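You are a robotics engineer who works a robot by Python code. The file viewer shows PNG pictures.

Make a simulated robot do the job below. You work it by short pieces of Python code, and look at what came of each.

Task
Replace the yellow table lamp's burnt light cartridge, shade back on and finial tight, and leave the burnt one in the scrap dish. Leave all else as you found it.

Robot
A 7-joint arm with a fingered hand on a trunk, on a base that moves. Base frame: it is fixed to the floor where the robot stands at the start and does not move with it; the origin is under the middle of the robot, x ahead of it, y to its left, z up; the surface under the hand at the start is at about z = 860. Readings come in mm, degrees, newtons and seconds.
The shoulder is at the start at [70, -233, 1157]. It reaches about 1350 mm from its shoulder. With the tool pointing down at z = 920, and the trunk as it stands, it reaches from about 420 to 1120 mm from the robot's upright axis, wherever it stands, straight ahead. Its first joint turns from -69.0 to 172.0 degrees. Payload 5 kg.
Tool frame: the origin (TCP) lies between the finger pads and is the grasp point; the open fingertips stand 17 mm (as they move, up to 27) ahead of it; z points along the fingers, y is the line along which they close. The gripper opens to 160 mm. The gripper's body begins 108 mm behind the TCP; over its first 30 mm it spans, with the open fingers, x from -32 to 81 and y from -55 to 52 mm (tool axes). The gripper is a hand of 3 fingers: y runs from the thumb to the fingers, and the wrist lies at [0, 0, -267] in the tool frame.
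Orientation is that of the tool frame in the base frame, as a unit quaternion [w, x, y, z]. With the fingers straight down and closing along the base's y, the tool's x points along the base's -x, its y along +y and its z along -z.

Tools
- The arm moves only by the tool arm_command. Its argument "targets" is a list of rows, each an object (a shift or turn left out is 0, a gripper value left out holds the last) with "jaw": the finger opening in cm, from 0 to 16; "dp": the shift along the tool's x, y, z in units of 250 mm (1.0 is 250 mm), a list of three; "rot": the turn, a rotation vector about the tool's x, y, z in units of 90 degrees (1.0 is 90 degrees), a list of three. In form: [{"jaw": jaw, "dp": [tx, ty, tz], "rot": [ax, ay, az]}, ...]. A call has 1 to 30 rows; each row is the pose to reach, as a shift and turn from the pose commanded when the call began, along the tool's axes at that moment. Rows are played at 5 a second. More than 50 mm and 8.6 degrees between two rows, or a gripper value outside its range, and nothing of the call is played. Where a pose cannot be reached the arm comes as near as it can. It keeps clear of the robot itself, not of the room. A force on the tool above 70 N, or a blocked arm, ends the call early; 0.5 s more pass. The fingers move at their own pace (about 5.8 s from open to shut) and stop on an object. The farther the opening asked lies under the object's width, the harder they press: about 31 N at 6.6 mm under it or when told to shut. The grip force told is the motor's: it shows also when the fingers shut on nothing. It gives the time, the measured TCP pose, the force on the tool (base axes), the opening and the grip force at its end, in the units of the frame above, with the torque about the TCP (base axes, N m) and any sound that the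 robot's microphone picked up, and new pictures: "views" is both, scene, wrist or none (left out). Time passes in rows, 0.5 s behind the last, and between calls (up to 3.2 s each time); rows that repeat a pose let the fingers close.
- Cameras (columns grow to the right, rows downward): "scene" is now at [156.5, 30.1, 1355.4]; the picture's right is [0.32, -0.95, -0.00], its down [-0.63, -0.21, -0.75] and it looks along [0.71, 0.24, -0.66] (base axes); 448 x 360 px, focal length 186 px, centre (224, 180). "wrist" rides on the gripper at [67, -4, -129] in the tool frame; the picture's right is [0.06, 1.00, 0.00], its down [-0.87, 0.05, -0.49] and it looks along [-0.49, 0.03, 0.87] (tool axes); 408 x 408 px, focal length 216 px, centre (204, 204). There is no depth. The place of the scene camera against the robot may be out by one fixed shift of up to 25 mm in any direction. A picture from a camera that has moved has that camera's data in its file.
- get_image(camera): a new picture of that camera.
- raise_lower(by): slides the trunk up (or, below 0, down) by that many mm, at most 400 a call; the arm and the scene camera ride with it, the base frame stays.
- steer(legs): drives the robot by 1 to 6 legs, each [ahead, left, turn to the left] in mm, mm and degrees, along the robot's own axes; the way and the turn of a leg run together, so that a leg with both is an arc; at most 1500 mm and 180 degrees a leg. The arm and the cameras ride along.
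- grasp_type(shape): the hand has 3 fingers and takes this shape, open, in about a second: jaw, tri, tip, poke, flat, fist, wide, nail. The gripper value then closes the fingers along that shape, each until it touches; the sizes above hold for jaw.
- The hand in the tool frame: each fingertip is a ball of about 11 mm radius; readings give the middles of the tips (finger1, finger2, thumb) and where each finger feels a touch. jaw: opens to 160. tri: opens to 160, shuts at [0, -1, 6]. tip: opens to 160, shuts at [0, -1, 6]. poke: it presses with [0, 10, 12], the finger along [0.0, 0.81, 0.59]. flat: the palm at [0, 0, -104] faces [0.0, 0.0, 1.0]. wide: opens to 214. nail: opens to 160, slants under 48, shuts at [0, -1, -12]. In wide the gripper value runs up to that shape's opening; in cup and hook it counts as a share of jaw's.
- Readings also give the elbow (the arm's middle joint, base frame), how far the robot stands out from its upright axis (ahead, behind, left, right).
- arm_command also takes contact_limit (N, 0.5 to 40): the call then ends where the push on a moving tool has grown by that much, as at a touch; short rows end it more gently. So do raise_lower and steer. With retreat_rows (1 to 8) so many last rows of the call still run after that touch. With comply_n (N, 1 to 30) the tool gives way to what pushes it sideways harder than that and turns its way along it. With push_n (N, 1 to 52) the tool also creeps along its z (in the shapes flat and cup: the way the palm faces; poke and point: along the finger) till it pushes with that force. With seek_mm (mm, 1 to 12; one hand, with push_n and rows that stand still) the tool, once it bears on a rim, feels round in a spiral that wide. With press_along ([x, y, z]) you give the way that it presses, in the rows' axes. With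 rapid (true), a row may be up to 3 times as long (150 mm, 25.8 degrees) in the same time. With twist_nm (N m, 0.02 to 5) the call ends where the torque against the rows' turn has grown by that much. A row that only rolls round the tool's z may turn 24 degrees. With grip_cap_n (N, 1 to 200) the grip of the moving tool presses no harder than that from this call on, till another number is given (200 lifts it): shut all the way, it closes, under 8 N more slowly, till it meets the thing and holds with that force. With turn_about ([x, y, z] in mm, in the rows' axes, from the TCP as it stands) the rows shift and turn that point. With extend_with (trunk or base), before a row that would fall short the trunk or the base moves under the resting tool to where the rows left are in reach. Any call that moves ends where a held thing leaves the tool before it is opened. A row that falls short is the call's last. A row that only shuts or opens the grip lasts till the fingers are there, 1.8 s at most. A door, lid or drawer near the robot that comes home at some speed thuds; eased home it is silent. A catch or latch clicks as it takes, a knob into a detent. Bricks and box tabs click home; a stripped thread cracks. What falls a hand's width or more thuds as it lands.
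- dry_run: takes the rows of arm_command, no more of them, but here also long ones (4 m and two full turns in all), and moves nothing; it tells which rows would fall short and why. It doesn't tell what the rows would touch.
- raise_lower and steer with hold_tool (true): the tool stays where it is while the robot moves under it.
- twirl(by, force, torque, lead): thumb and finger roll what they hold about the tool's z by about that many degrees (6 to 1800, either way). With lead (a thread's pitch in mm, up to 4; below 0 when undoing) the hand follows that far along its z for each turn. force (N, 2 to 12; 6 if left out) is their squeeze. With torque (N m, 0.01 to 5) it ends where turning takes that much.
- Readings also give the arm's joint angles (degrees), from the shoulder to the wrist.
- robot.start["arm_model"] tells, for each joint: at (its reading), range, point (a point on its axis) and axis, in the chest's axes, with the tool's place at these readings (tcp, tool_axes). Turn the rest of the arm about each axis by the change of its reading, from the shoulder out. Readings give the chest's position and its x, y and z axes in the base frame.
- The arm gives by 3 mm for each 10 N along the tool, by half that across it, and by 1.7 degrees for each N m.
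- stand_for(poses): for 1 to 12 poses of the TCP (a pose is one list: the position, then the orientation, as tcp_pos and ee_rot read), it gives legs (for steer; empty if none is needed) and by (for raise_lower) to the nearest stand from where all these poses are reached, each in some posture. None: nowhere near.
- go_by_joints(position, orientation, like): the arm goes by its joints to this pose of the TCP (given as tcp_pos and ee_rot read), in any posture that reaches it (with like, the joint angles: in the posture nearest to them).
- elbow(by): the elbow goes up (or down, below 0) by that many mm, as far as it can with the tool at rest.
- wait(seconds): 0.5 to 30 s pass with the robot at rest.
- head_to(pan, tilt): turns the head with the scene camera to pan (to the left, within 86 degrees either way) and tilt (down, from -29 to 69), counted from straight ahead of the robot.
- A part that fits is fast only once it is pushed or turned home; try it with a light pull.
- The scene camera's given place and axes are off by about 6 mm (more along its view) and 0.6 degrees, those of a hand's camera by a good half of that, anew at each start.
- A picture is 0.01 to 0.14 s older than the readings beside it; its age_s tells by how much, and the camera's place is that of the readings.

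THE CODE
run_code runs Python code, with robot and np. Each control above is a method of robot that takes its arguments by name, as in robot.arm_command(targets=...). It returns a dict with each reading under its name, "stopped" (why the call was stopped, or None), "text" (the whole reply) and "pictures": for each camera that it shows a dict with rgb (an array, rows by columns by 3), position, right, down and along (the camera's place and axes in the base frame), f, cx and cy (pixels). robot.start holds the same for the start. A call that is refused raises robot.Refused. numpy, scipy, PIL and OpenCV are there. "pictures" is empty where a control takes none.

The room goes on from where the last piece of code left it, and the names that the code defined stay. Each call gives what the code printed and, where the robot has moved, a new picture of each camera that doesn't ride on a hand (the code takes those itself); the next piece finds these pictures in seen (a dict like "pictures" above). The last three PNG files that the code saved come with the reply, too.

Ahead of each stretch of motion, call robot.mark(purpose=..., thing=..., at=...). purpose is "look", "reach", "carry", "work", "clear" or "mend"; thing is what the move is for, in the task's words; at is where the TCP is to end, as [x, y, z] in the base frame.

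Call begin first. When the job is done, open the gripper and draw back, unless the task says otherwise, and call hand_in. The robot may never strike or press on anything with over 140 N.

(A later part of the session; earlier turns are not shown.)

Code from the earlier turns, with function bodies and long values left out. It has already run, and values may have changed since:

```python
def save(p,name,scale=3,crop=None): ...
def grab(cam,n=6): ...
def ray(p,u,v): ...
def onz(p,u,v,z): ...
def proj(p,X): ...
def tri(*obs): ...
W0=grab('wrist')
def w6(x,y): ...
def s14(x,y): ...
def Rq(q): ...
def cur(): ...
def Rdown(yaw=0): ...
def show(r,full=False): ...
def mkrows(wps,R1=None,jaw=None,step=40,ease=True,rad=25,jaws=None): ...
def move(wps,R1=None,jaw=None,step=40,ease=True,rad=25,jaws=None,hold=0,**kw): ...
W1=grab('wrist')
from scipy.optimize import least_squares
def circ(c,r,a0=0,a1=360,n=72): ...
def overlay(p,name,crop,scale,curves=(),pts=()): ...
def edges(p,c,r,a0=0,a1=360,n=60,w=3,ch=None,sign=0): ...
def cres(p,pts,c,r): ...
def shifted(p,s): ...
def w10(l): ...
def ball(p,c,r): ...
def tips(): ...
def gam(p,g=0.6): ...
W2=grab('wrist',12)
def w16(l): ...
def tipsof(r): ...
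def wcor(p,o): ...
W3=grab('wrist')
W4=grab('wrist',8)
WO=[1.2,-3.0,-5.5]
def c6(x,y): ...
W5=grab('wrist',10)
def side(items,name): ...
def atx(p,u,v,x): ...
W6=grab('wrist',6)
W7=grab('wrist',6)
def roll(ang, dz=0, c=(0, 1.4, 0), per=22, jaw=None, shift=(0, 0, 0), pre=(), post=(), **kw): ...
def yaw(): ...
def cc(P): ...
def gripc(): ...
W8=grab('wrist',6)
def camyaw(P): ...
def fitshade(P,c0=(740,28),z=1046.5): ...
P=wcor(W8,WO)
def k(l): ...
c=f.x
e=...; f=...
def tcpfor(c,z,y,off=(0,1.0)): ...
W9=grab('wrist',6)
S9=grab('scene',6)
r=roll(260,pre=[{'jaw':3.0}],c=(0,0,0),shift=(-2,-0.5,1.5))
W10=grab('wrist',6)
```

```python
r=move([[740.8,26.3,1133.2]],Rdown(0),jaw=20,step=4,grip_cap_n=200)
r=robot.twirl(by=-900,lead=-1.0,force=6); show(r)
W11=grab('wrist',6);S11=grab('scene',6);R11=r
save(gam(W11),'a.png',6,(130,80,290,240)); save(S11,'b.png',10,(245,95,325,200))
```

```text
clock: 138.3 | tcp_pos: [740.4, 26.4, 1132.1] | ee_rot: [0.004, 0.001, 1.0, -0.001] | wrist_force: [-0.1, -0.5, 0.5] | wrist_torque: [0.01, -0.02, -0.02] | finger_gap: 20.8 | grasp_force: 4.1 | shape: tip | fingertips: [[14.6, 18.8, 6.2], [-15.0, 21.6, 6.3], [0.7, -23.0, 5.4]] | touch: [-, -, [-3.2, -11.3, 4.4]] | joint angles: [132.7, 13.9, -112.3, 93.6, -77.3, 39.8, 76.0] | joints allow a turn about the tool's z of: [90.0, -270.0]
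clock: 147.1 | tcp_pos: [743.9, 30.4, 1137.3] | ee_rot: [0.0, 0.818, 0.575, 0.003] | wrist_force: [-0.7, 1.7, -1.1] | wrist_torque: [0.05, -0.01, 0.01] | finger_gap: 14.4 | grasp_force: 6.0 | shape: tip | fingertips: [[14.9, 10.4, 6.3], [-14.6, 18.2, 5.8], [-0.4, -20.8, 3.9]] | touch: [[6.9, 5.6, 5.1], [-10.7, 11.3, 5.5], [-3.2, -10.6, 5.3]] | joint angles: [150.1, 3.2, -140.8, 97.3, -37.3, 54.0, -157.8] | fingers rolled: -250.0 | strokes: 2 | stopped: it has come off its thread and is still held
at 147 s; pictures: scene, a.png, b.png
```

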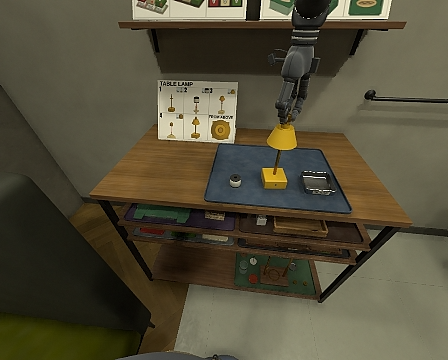

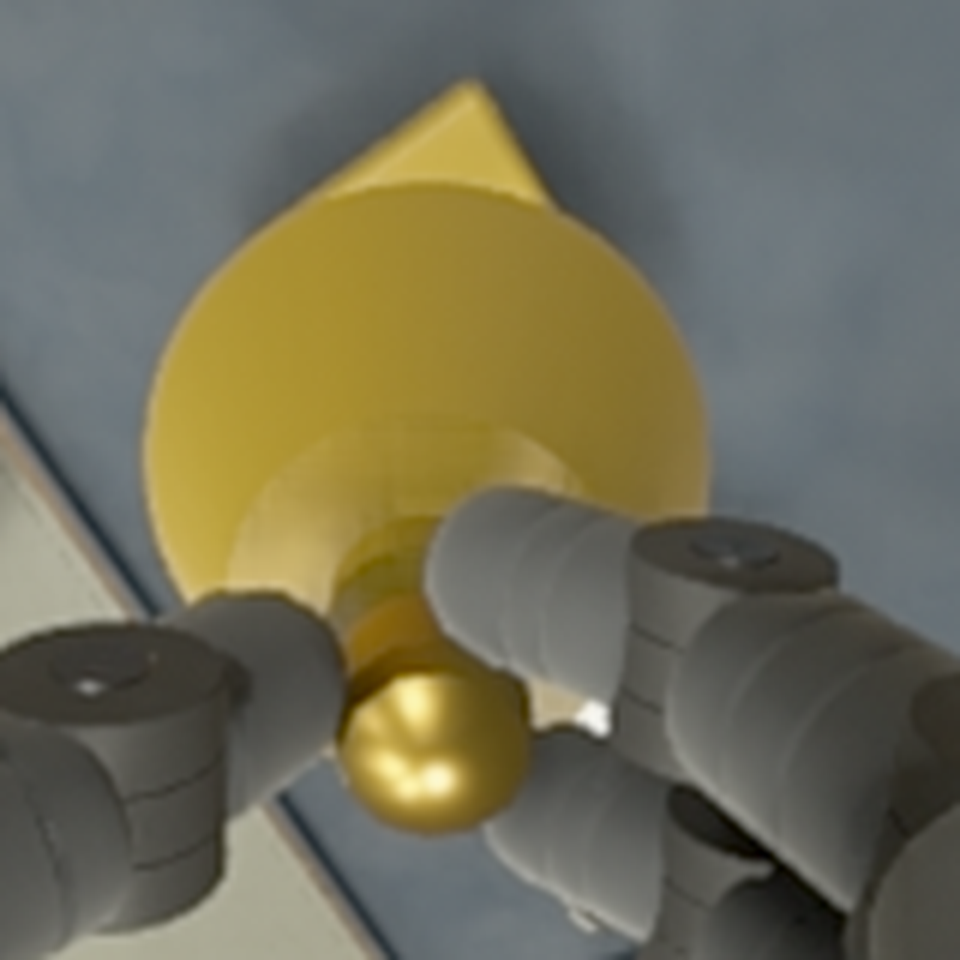

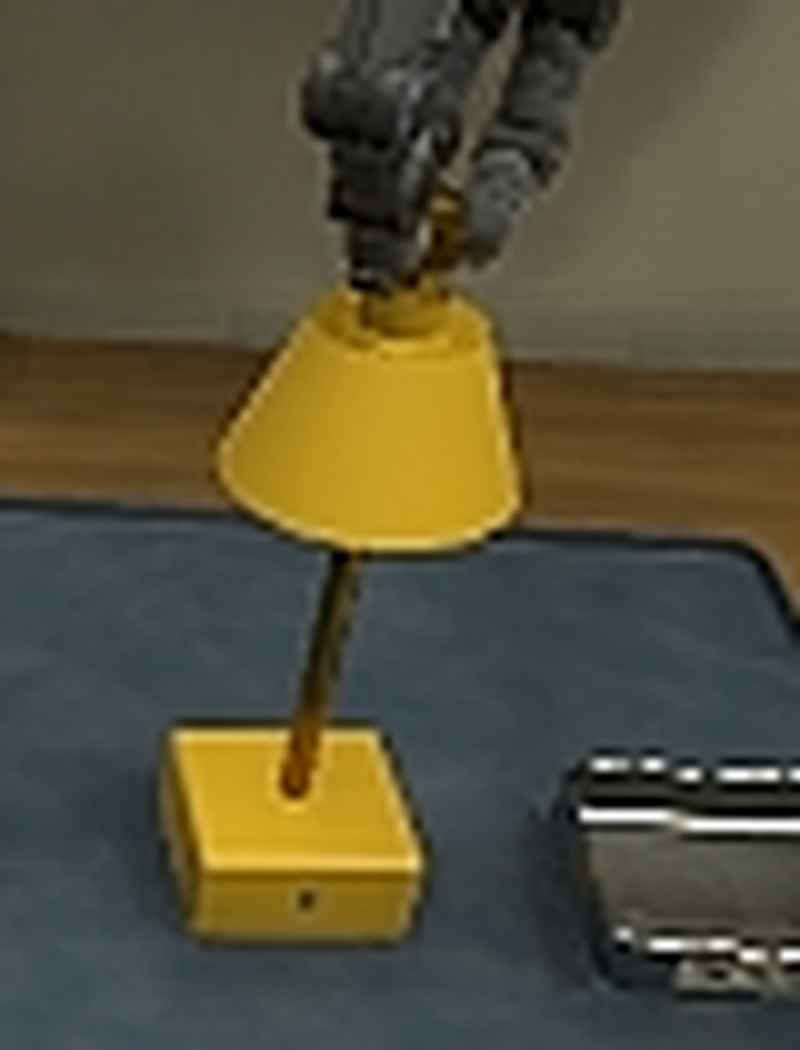

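```python
gripc()
robot.mark(purpose='carry',thing='finial',at=[690,-95,880])
r=move([cur()[0]+[-0.3,0.5,26]],step=5,ease=False,contact_limit=5)
W12=grab('wrist',6);S12=grab('scene',6);R12=r; gripc()
save(gam(W12),'a.png',6,(130,80,290,240)); save(S12,'b.png',10,(245,85,325,200)); save(W12,'c.png',2.5)
```

```text
grip centre tool [-3.6   0.12] R 21.16 base [ 742.82   26.99 1131.28] yaw -109.8
clock: 148.8 | tcp_pos: [743.5, 32.2, 1166.6] | ee_rot: [0.001, 0.818, 0.575, 0.003] | wrist_force: [-1.3, 0.4, -0.8] | wrist_torque: [-0.02, 0.0, -0.03] | finger_gap: 11.4 | grasp_force: 31.0 | shape: tip | fingertips: [[14.5, -4.7, 0.3], [-15.0, 19.4, 6.8], [-0.5, -15.6, 2.8]] | touch: [-, [-11.7, 13.6, 6.5], [-1.3, -7.9, 3.3]] | joint angles: [151.7, 2.8, -141.0, 95.8, -37.8, 56.7, -158.8] | joints allow a turn about the tool's z of: [350.0, -10.0]
grip centre tool [-3.14  3.81] R 19.59 base [ 746.06   27.96 1160.61] yaw -109.8
at 149 s; pictures: scene, a.png, b.png, c.png
```

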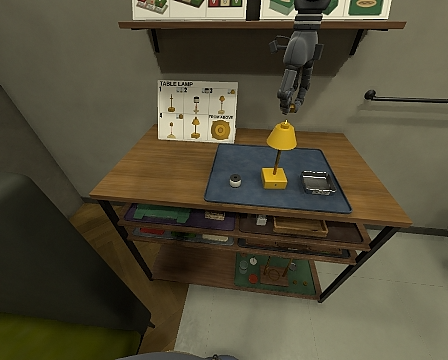

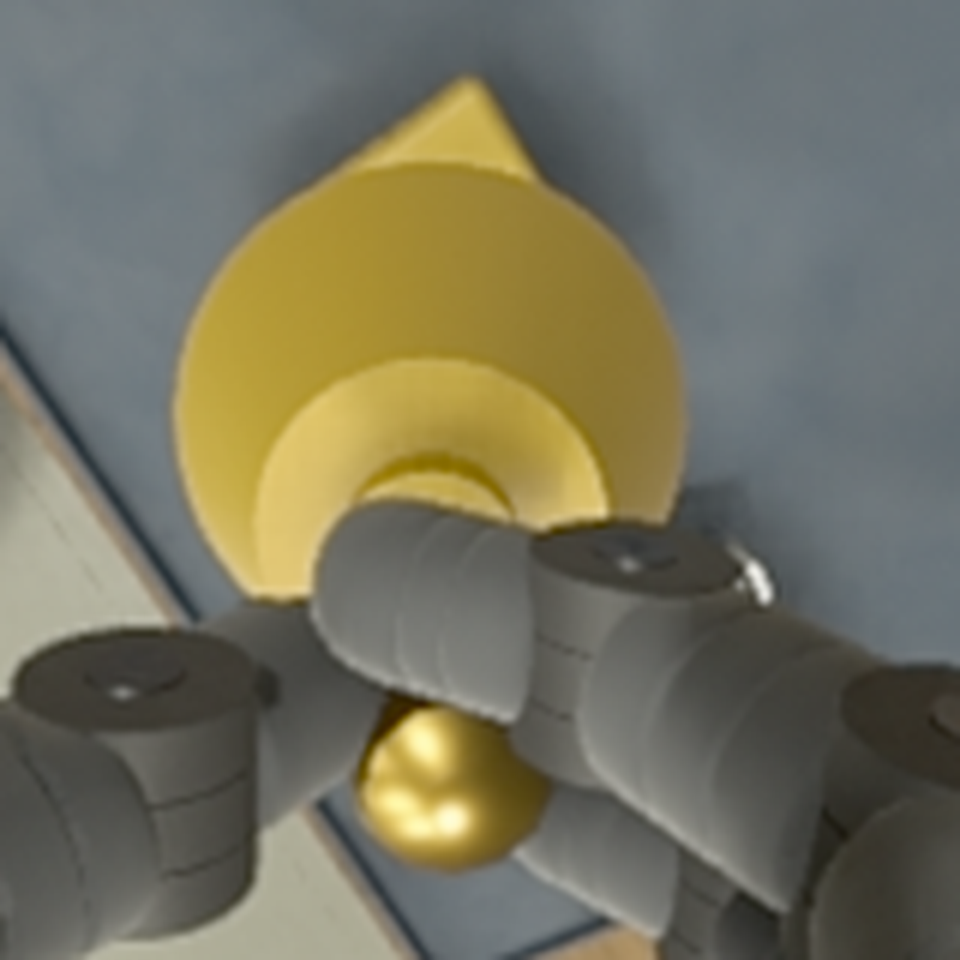

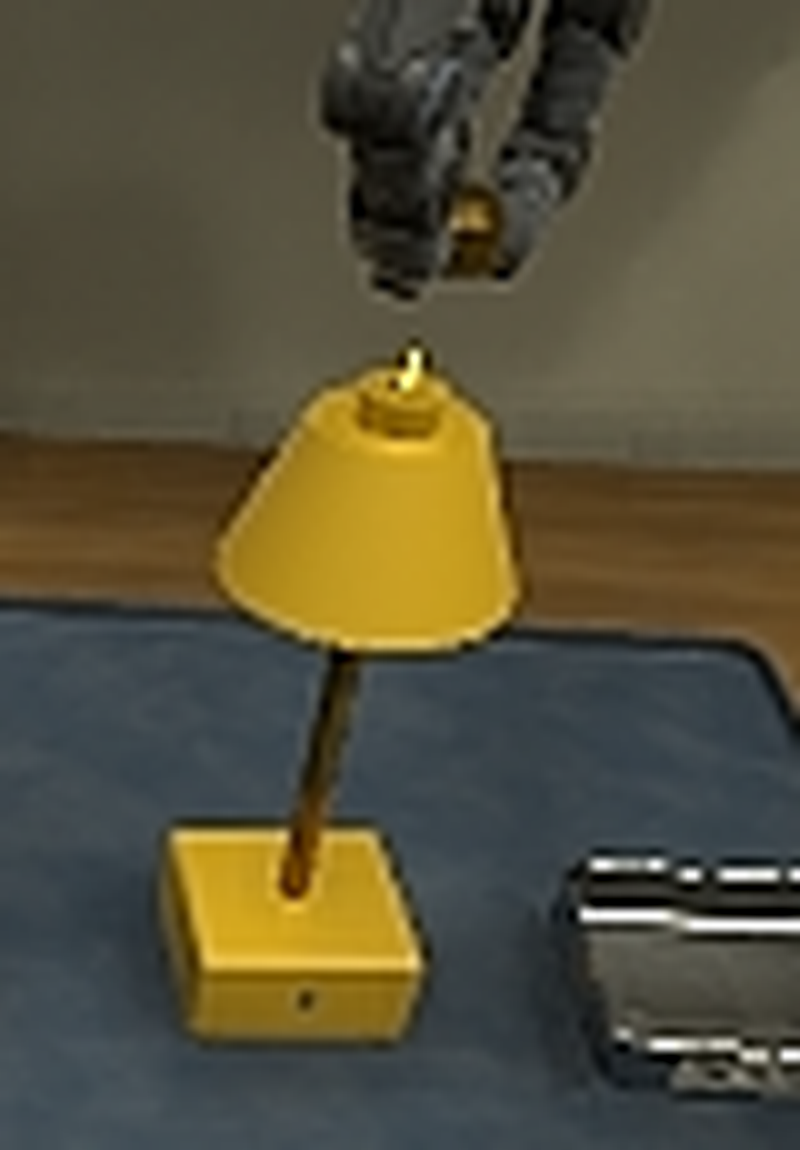

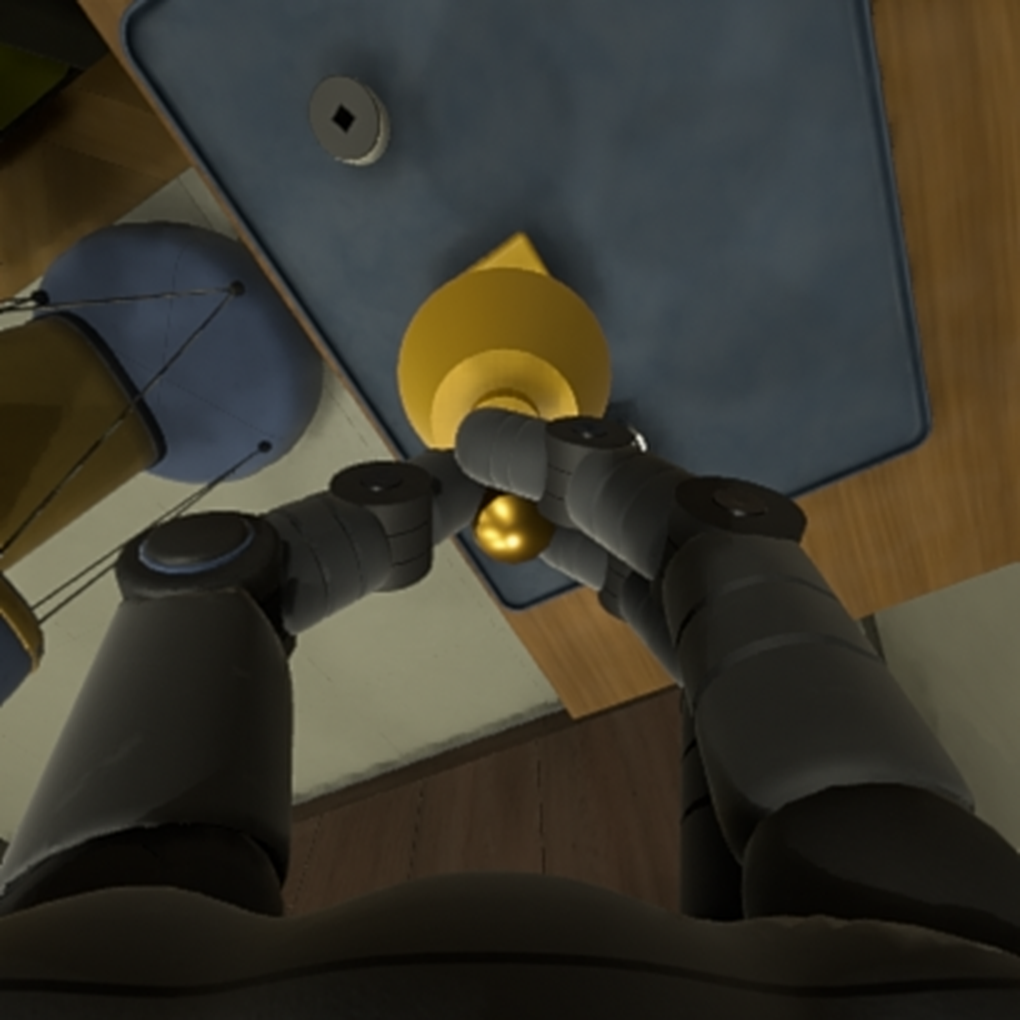

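```python
robot.mark(purpose='carry',thing='finial',at=[892,-2,879])
r=move([[892,-2,1172],[892,-2,905]],Rdown(180),step=36,rad=70)
W13=grab('wrist',6);S13=grab('scene',6);R13=r; gripc()
save(gam(W13,.8),'a.png',2.5); save(S13,'b.png',10,(245,95,335,200))
```

```text
clock: 152.7 | tcp_pos: [890.9, -3.9, 902.8] | ee_rot: [0.0, 1.0, 0.001, 0.0] | wrist_force: [-0.7, 0.8, -0.9] | wrist_torque: [-0.01, 0.0, 0.0] | finger_gap: 8.9 | grasp_force: 31.1 | shape: tip | fingertips: [[15.1, -5.7, 0.1], [-15.3, 18.6, 5.6], [0.0, -17.5, 3.9]] | touch: [-, [-11.9, 12.9, 5.8], [-2.5, -9.6, 2.5]] | joint angles: [117.4, 8.8, -126.3, 78.9, -63.8, 32.1, -111.1] | joints allow a turn about the tool's z of: [290.0, -70.0]
grip centre tool [-3.36  2.37] R 20.15 base [887.54  -6.27 896.8 ] yaw -179.9
at 153 s; pictures: scene, a.png, b.png
```

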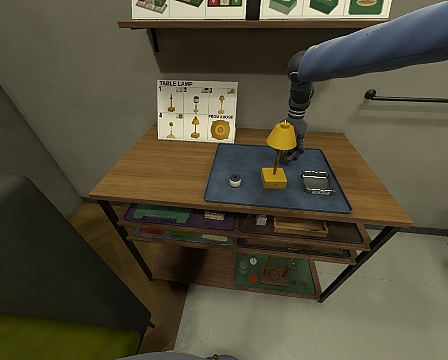

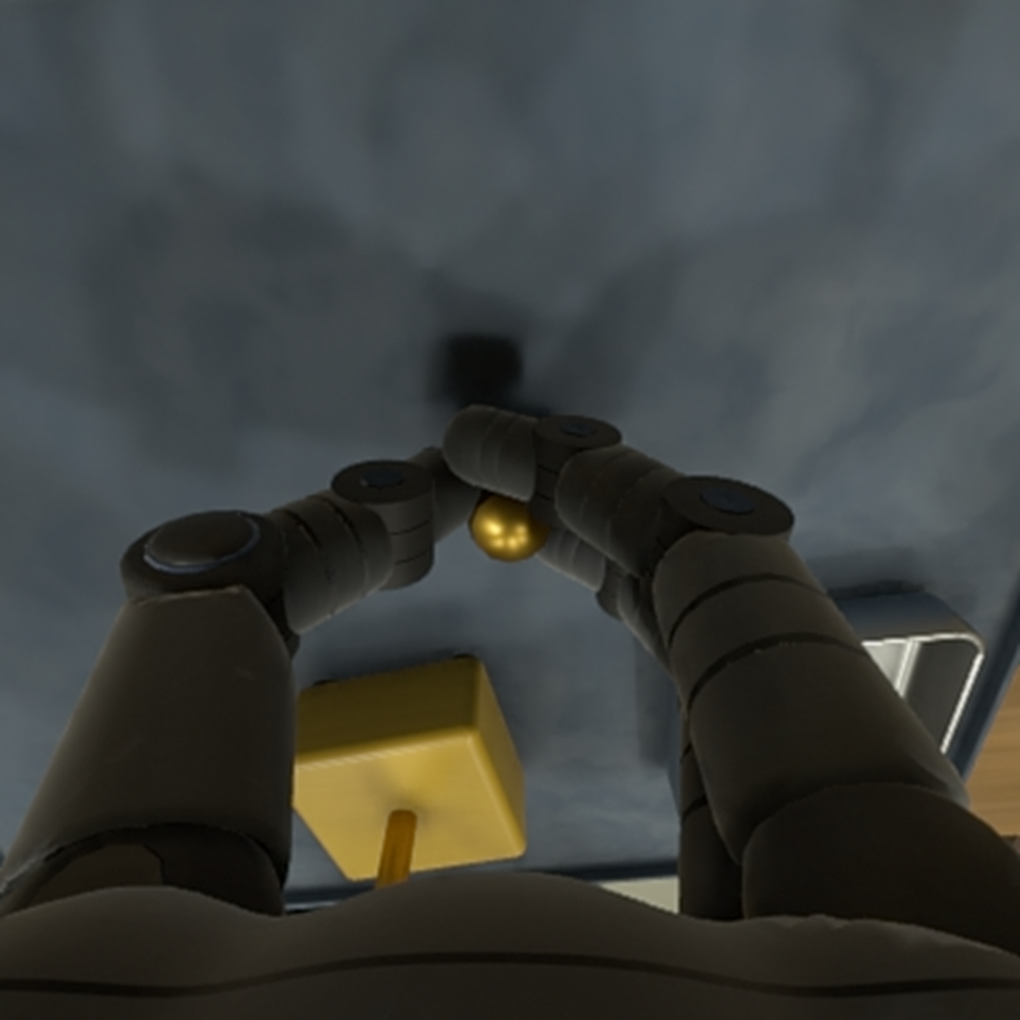

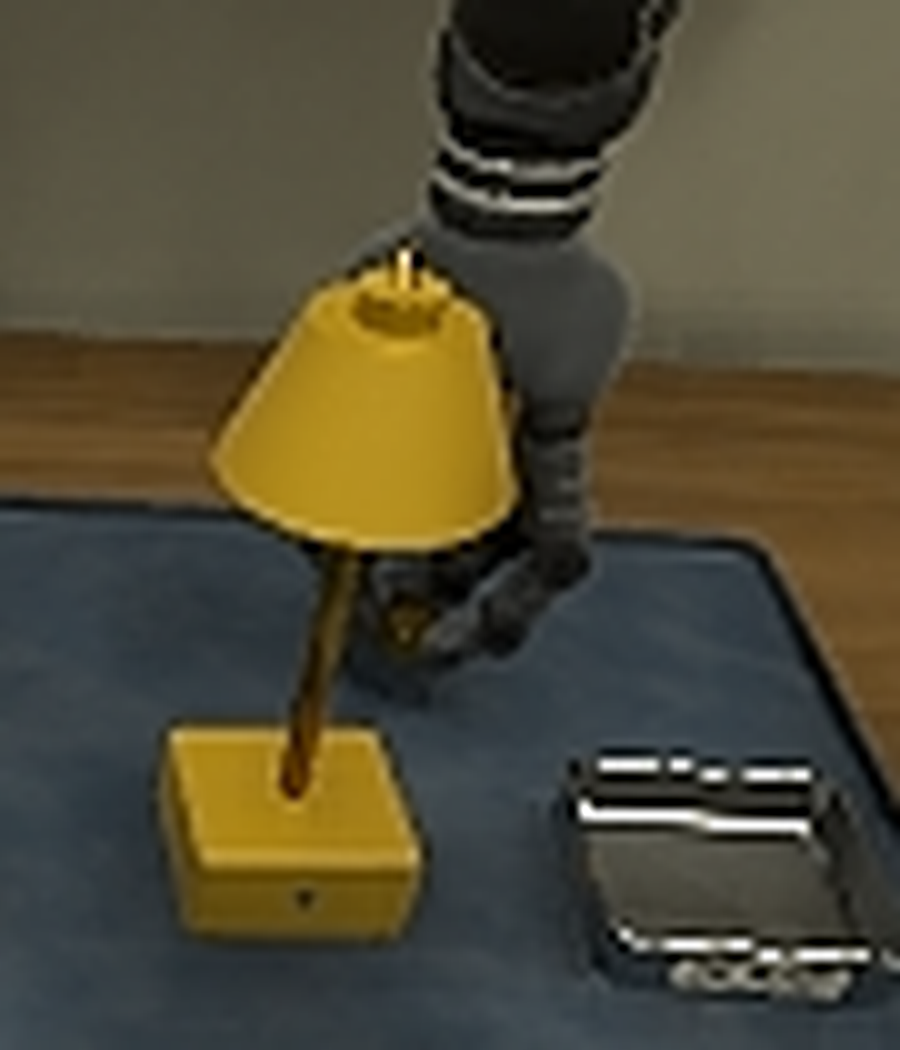

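```python
r=move([[891,-4,870]],step=4,ease=False,contact_limit=3)
if r['stopped']:
    robot.mark(purpose='clear',thing='finial',at=[891,-4,930])
    r=robot.arm_command(targets=[{'jaw':j,'dp':[0,0,-0.5/250]} for j in (0.8,1.4,1.8,2.2,3.6)],grip_cap_n=8); show(r)
W14=grab('wrist',6);S14=grab('scene',6);R14=r
save(gam(W14,.6),'a.png',7,(130,120,290,250)); save(gam(S14,.8),'b.png',14,(260,135,315,185))
```

```text
clock: 154.8 | tcp_pos: [892.2, -3.5, 883.2] | ee_rot: [0.0, 1.0, 0.002, 0.0] | wrist_force: [0.2, 0.0, -0.2] | wrist_torque: [0.02, -0.03, 0.0] | finger_gap: 7.6 | grasp_force: 18.0 | shape: tip | fingertips: [[14.5, -4.4, 1.2], [-15.3, 18.6, 5.6], [-0.3, -18.3, 5.1]] | touch: [-, [-12.4, 11.8, 6.1], [-3.2, -10.0, 3.3]] | joint angles: [116.0, 8.9, -126.5, 79.1, -63.0, 30.8, -110.8] | joints allow a turn about the tool's z of: [290.0, -70.0] | stopped in row 8: the force on the tool changed by as much as was asked; the commanded pose now lies on the row's line, as far along as the tool got
clock: 156.9 | tcp_pos: [891.8, -3.5, 881.8] | ee_rot: [0.001, 1.0, 0.002, -0.001] | wrist_force: [0.7, 0.1, 0.9] | mean force: [-0.02, 0.05, 0.79] | wrist_torque: [-0.02, 0.0, -0.03] | finger_gap: 42.2 | grasp_force: 0.0 | shape: tip | fingertips: [[14.7, 28.4, 6.3], [-15.0, 36.8, 5.6], [0.6, -31.2, 3.5]] | touch: [-, [-13.5, 36.4, 17.6], -] | joint angles: [116.0, 8.8, -126.5, 79.0, -63.0, 30.8, -110.8] | joints allow a turn about the tool's z of: [290.0, -70.0]
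at 157 s; pictures: scene, a.png, b.png
```

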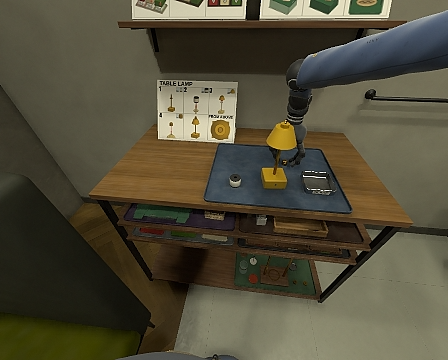

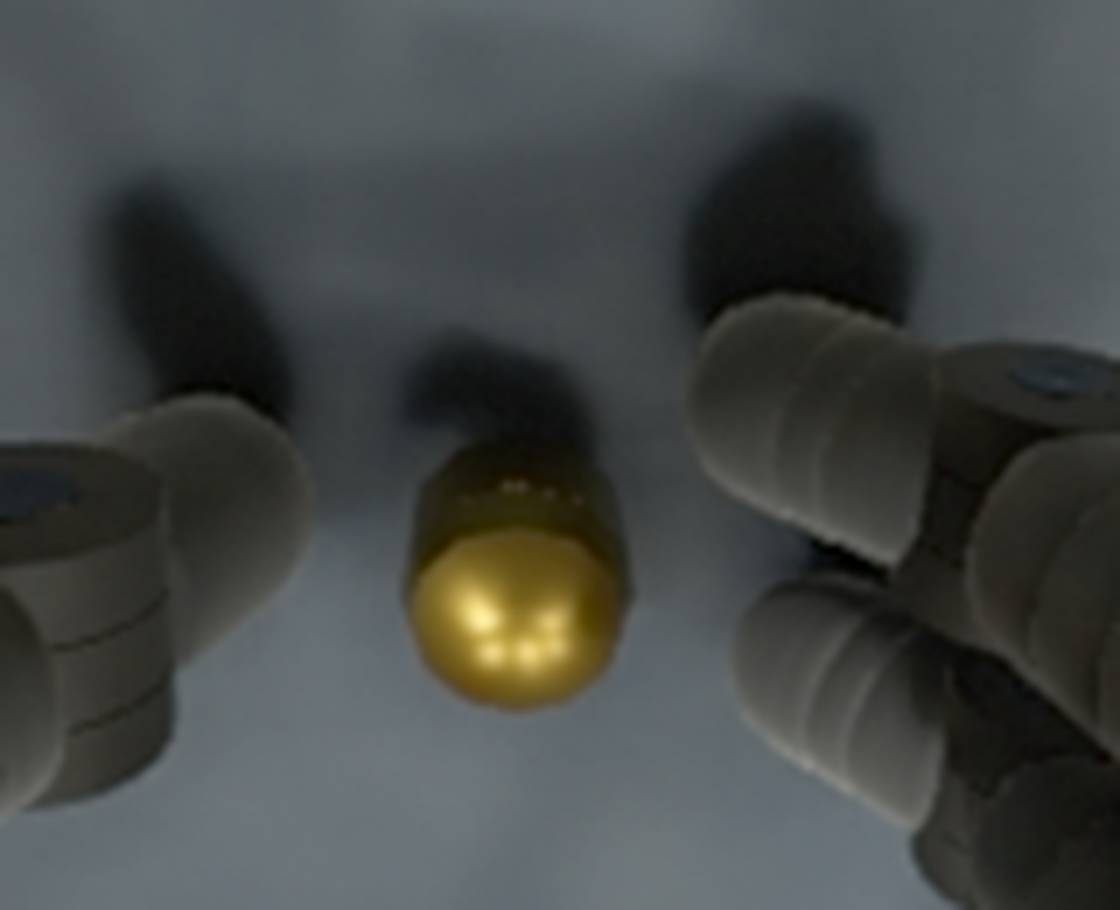

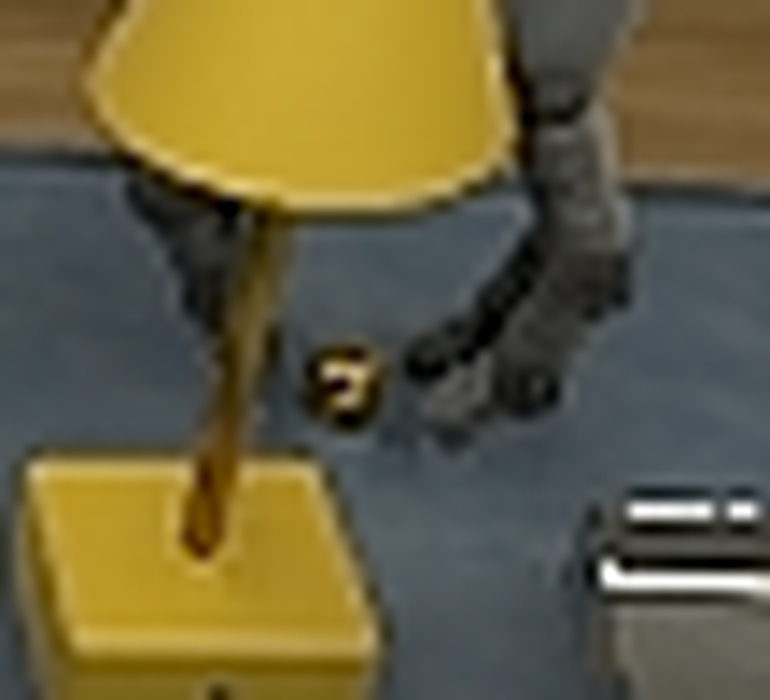

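```python
P=wcor(W14,WO)
e=np.array([(405,590),(425,525),(470,492),(520,483),(575,495),(615,535),(634,590)])/7+[130,120]
f=least_squares(lambda x:cres(P,e,np.array([x[0],x[1],878.2]),x[2]),[886,-5,12]);print('finial',f.x); FIN=f.x
robot.mark(purpose='reach',thing='shade',at=[742,29,1093])
r=move([[892,-3.5,1155],[742,29,1150]],Rdown(180),jaw=88,jaws=0.1,step=45,rad=80)
W15=grab('wrist',8);S15=grab('scene',6);R15=r; print(fitshade(W15))
save(gam(W15,.7),'a.png',9,(145,90,265,215)); save(S15,'b.png',10,(245,75,335,200))
```

```text
finial [887.04  -4.73  11.86]
clock: 160.1 | tcp_pos: [741.3, 28.3, 1150.4] | ee_rot: [0.001, 1.0, 0.001, 0.001] | wrist_force: [-1.0, -0.6, 0.5] | wrist_torque: [-0.01, -0.02, 0.0] | finger_gap: 86.5 | grasp_force: 0.1 | shape: tip | fingertips: [[14.7, 53.3, 6.3], [-14.6, 53.8, 6.3], [0.7, -56.1, 5.1]] | joint angles: [137.6, 11.9, -118.2, 93.0, -71.7, 45.0, -103.4] | joints allow a turn about the tool's z of: [280.0, -90.0]
(array([744.13,  30.78,  50.28]), np.float64(0.03966631833919365))
at 160 s; pictures: scene, a.png, b.png
```

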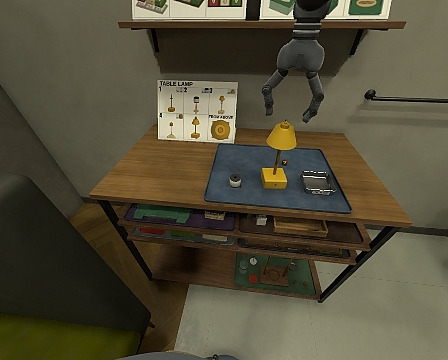

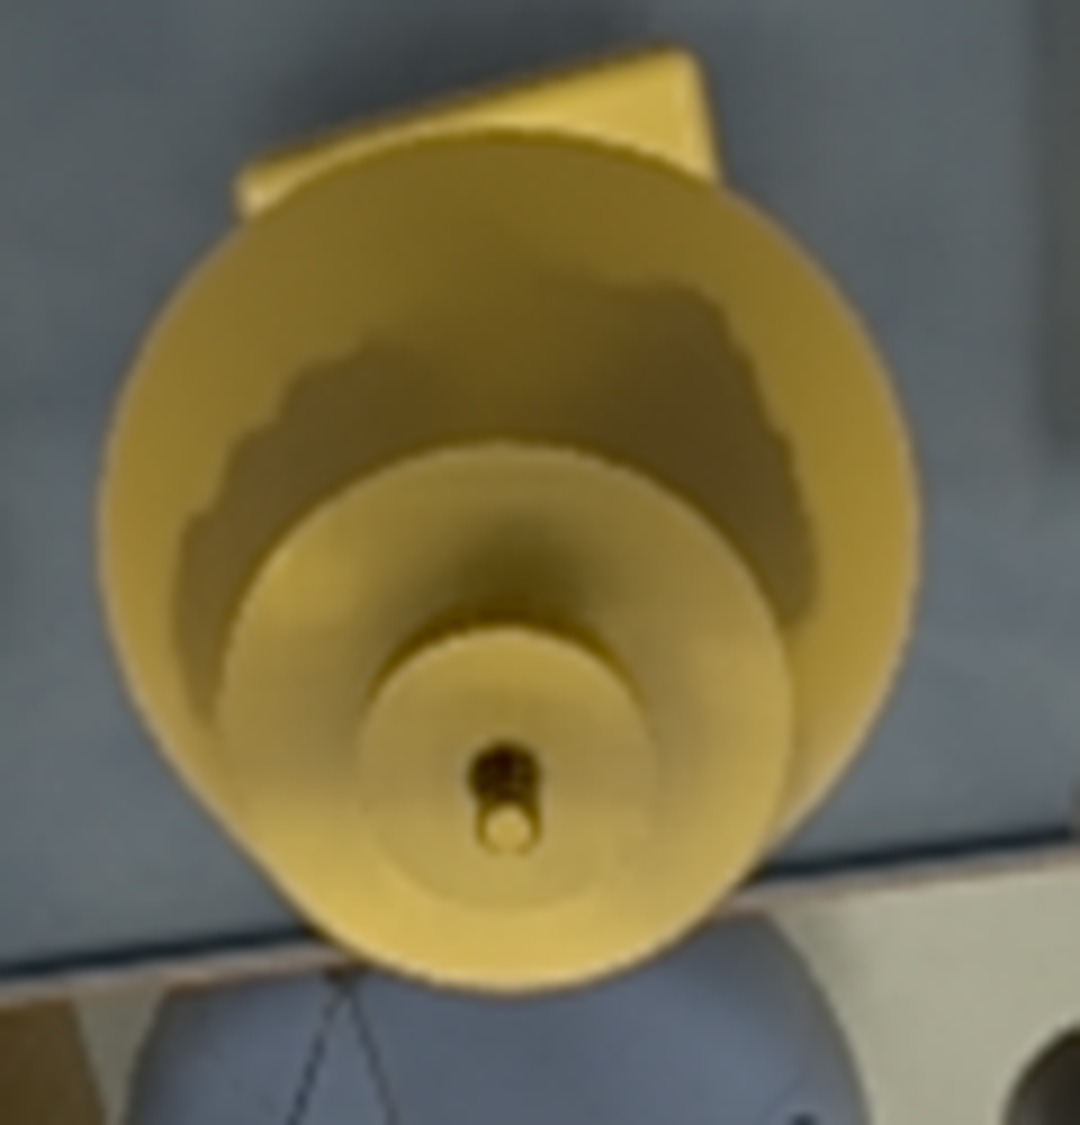

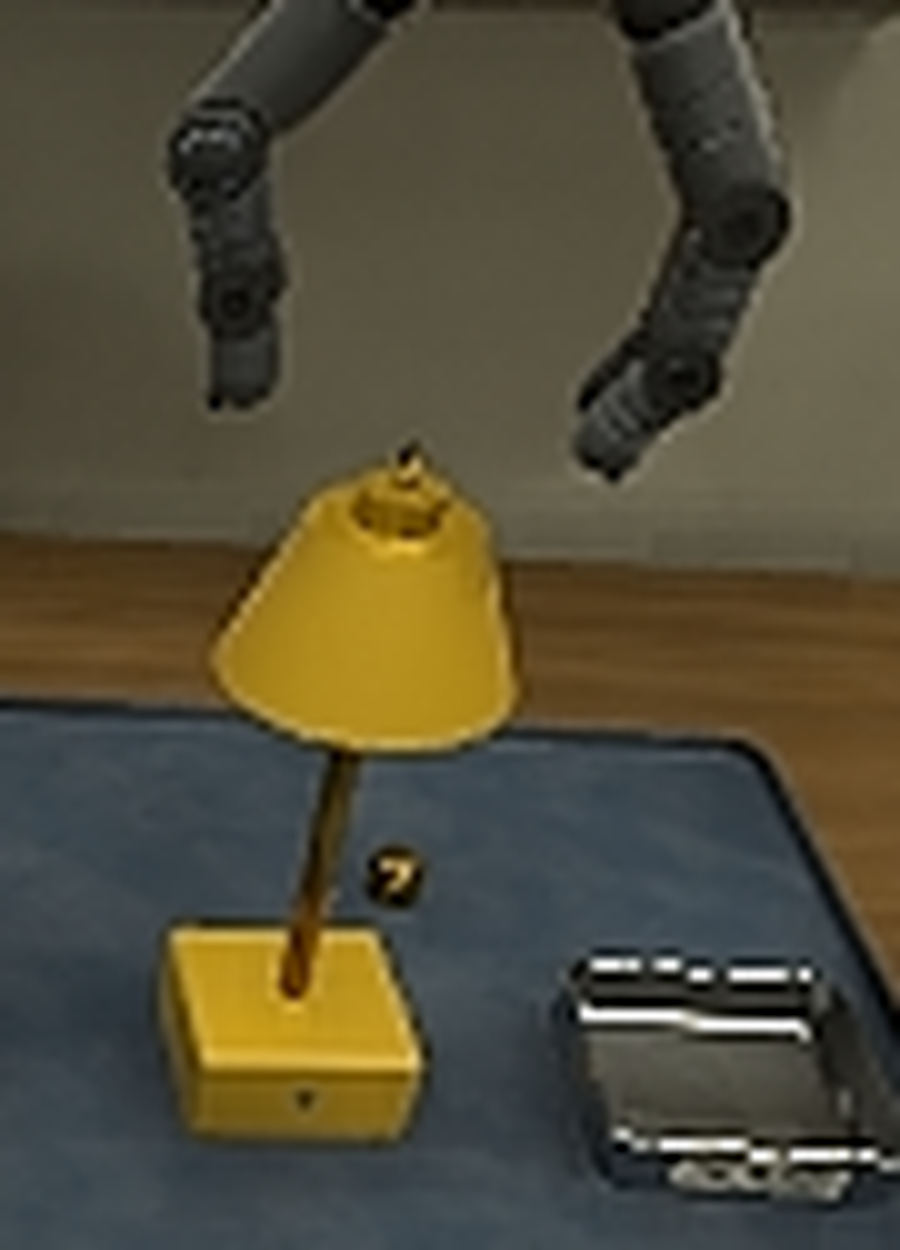

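```python
import cv2
Ws={0:W0,1:W1,2:W2,3:W3,4:W4,5:W5,6:W6,7:W7,8:W8,9:W9,10:W10,11:W11,12:W12,15:W15}
def darkc(P,X,rad=7):
    q=proj(wcor(P,WO),X); g=np.asarray(P['rgb'],float).mean(2)
    for it in range(3):
        u,v=int(q[0]),int(q[1])
        if not(12<u<396 and 12<v<396): return None
        yy,xx=np.mgrid[v-rad:v+rad+1,u-rad:u+rad+1]; s=g[yy,xx]; m=(xx+.5-q[0])**2+(yy+.5-q[1])**2<=rad**2
        bg=np.percentile(s[m],70); w=np.clip(bg*0.8-s,0,None)*m
        if w.sum()<1: return None
        q=np.array([(w*(xx+.5)).sum(),(w*(yy+.5)).sum()])/w.sum()
    return q,s.min(),bg
CH={}
for k_,P in Ws.items():
    o=darkc(P,[683,167,898]); 
    print(k_,round(camyaw(P)),o, None if o is None else onz(wcor(P,WO),*o[0],898))
    if o is not None and o[1]<0.3*o[2]: CH[k_]=o[0]
P=wcor(W15,WO)
for z,r0 in ((1103,28),(1114,14)):
    x=[743.5,30,r0]
    for w in (4,1.5):
        e=edges(P,[x[0],x[1],z],x[2],*((-180,180) if r0>20 else (-80,80)),w=w,ch=(1,.5,-1),sign=-1)
        f=least_squares(lambda x:cres(P,e,np.array([x[0],x[1],z]),x[2]),x,loss='soft_l1',f_scale=.1); x=f.x
    print(x,np.median(abs(f.fun)))
print(onz(P,145+508/9,90+826/9,1126),onz(P,145+504/9,90+775/9,1114))
```

```text
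0 3 (array([357.57, 135.62]), np.float64(0.05555555555555555), np.float64(58.55555555555555)) [683.21 167.08 898.  ]
1 3 (array([287.62,  89.24]), np.float64(0.0), np.float64(66.55555555555556)) [682.03 168.43 898.  ]
2 4 (array([303.27,  96.08]), np.float64(0.0), np.float64(67.58888888888889)) [682.72 169.74 898.  ]
3 3 (array([302.26,  94.59]), np.float64(0.0), np.float64(64.6111111111111)) [681.69 169.26 898.  ]
4 -176 (array([119.45, 163.26]), np.float64(0.0), np.float64(67.325)) [685.31 171.49 898.  ]
5 -177 (array([120.79, 160.6 ]), np.float64(0.0), np.float64(70.30333333333333)) [683.31 172.35 898.  ]
6 -178 (array([120.08, 160.69]), np.float64(0.0), np.float64(70.86111111111111)) [684.7  172.95 898.  ]
7 -176 (array([119.75, 161.96]), np.float64(0.0), np.float64(64.88888888888889)) [683.13 171.81 898.  ]
8 -76 None None
9 -96 (array([145.55,  28.63]), np.float64(0.0), np.float64(68.11666666666666)) [681.8  172.13 898.  ]
10 4 (array([295.65,  98.61]), np.float64(0.05555555555555555), np.float64(69.05555555555556)) [680.4  169.58 898.  ]
11 -106 (array([131.75,  44.73]), np.float64(0.0), np.float64(64.83333333333333)) [680.41 171.81 898.  ]
12 -106 (array([137.48,  47.45]), np.float64(0.0), np.float64(69.06666666666668)) [683.21 172.63 898.  ]
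15 -176 (array([122.7 , 158.11]), np.float64(0.0), np.float64(67.0)) [683.76 172.35 898.  ]
[744.58  30.74  28.11] 0.08094692035162154
[745.4   30.76  13.62] 0.0580872541979085
[ 745.08   30.31 1126.  ] [ 744.99   30.78 1114.  ]
at 160 s; pictures: none, as the robot has not moved
```

```python
r=move([[743.8,30.6,1093]],Rdown(180),jaw=80,step=20)
r=robot.arm_command(targets=[{'jaw':0}],grip_cap_n=10); show(r); gripc()
W16=grab('wrist',8);S16=grab('scene',6);R16=r
save(gam(W16,.7),'a.png',6,(115,90,295,260)); save(S16,'b.png',10,(245,75,335,200))
```

```text
clock: 161.6 | tcp_pos: [743.8, 31.5, 1093.0] | ee_rot: [0.001, 1.0, 0.002, -0.001] | wrist_force: [-0.1, 0.1, 0.1] | wrist_torque: [0.03, -0.02, -0.01] | finger_gap: 80.1 | grasp_force: 0.0 | shape: tip | fingertips: [[14.6, 50.8, 5.6], [-15.4, 51.2, 5.7], [0.5, -52.5, 4.9]] | joint angles: [133.9, 12.5, -118.4, 95.9, -68.5, 40.5, -99.8] | joints allow a turn about the tool's z of: [270.0, -90.0]
clock: 163.3 | tcp_pos: [743.7, 31.3, 1092.9] | ee_rot: [0.0, 1.0, 0.002, 0.0] | wrist_force: [-0.1, 0.2, -0.6] | mean force: [0.08, -0.03, 0.15] | wrist_torque: [0.03, -0.02, -0.04] | finger_gap: 61.4 | grasp_force: 9.7 | shape: tip | fingertips: [[14.8, 41.0, 6.5], [-15.1, 43.5, 5.8], [-0.2, -42.3, 3.7]] | touch: [[11.4, 33.1, 9.8], [-14.8, 35.0, 9.2], [-1.0, -33.0, 8.0]] | joint angles: [133.9, 12.5, -118.5, 95.8, -68.5, 40.5, -99.8] | joints allow a turn about the tool's z of: [270.0, -90.0]
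grip centre tool [-3.57  1.31] R 43.74 base [ 740.13   29.98 1086.9 ] yaw -179.8
at 163 s; pictures: scene, a.png, b.png
```

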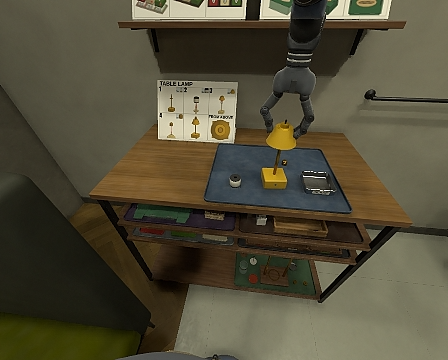

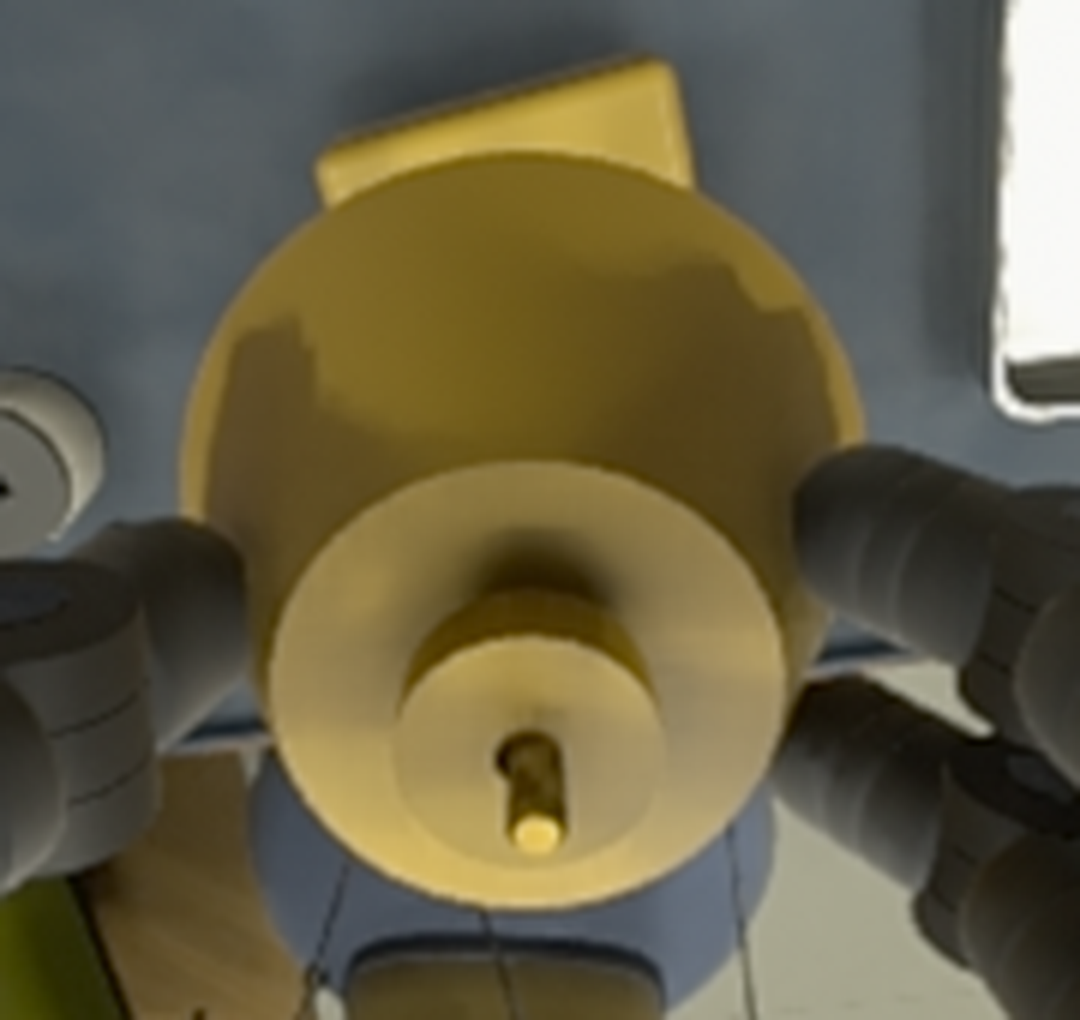

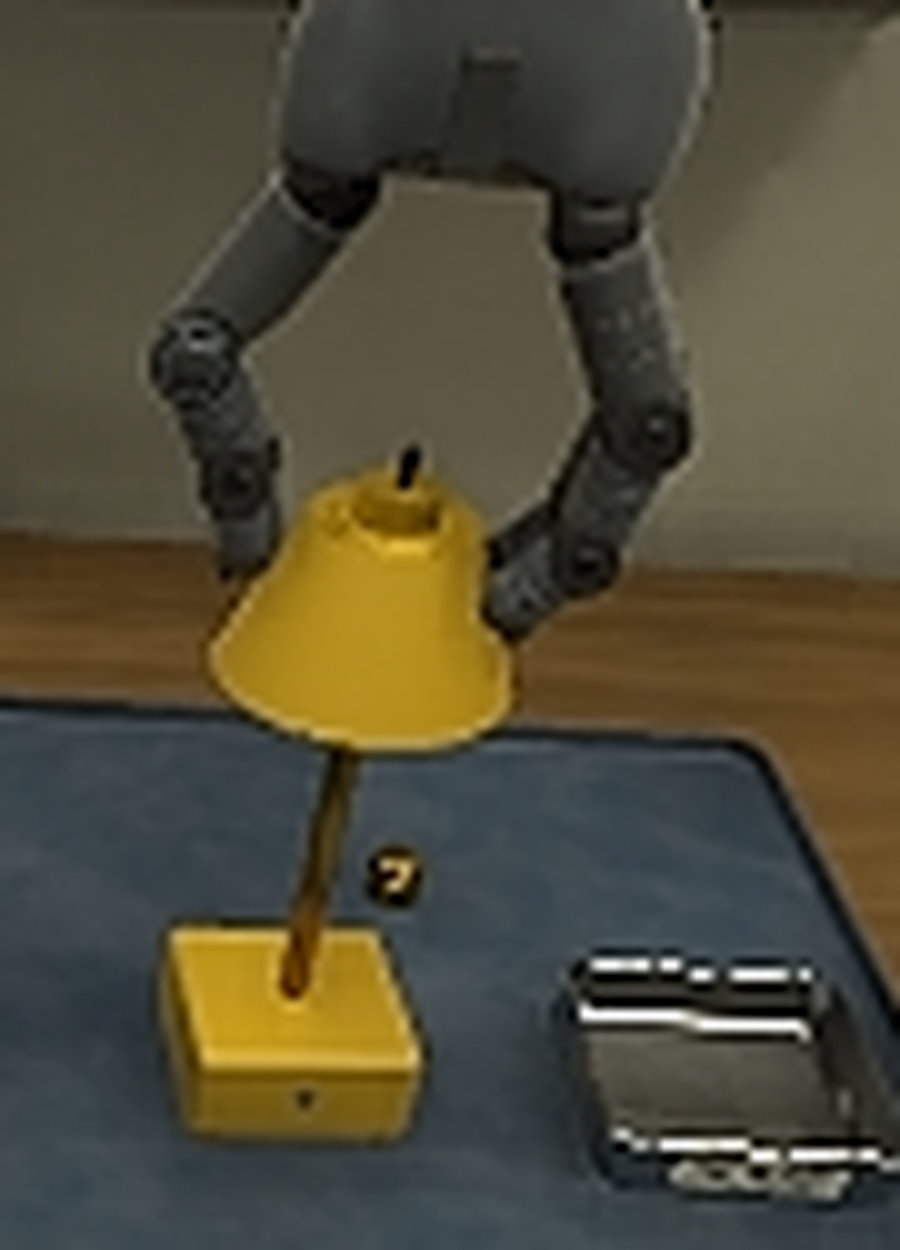

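```python
robot.mark(purpose='carry',thing='shade',at=[860,150,911])
r=move([cur()[0]+[0,-0.4,32]],step=5,ease=False,contact_limit=5)
W17=grab('wrist',8);S17=grab('scene',6);R17=r
save(gam(W17,.7),'a.png',6,(115,90,295,260)); save(S17,'b.png',10,(245,75,335,200))
```

```text
clock: 165.2 | tcp_pos: [742.5, 29.3, 1125.0] | ee_rot: [0.0, 1.0, 0.001, 0.0] | wrist_force: [-0.1, 0.2, -0.7] | wrist_torque: [0.02, 0.0, 0.0] | finger_gap: 60.4 | grasp_force: 10.4 | shape: tip | fingertips: [[14.8, 41.0, 6.5], [-15.1, 43.5, 5.8], [-0.3, -40.4, 5.8]] | touch: [[12.5, 32.7, 9.6], [-13.8, 35.6, 8.7], [-1.1, -33.7, 7.4]] | joint angles: [135.9, 12.1, -118.3, 94.2, -70.2, 43.0, -101.8] | joints allow a turn about the tool's z of: [270.0, -90.0]
at 165 s; pictures: scene, a.png, b.png
```

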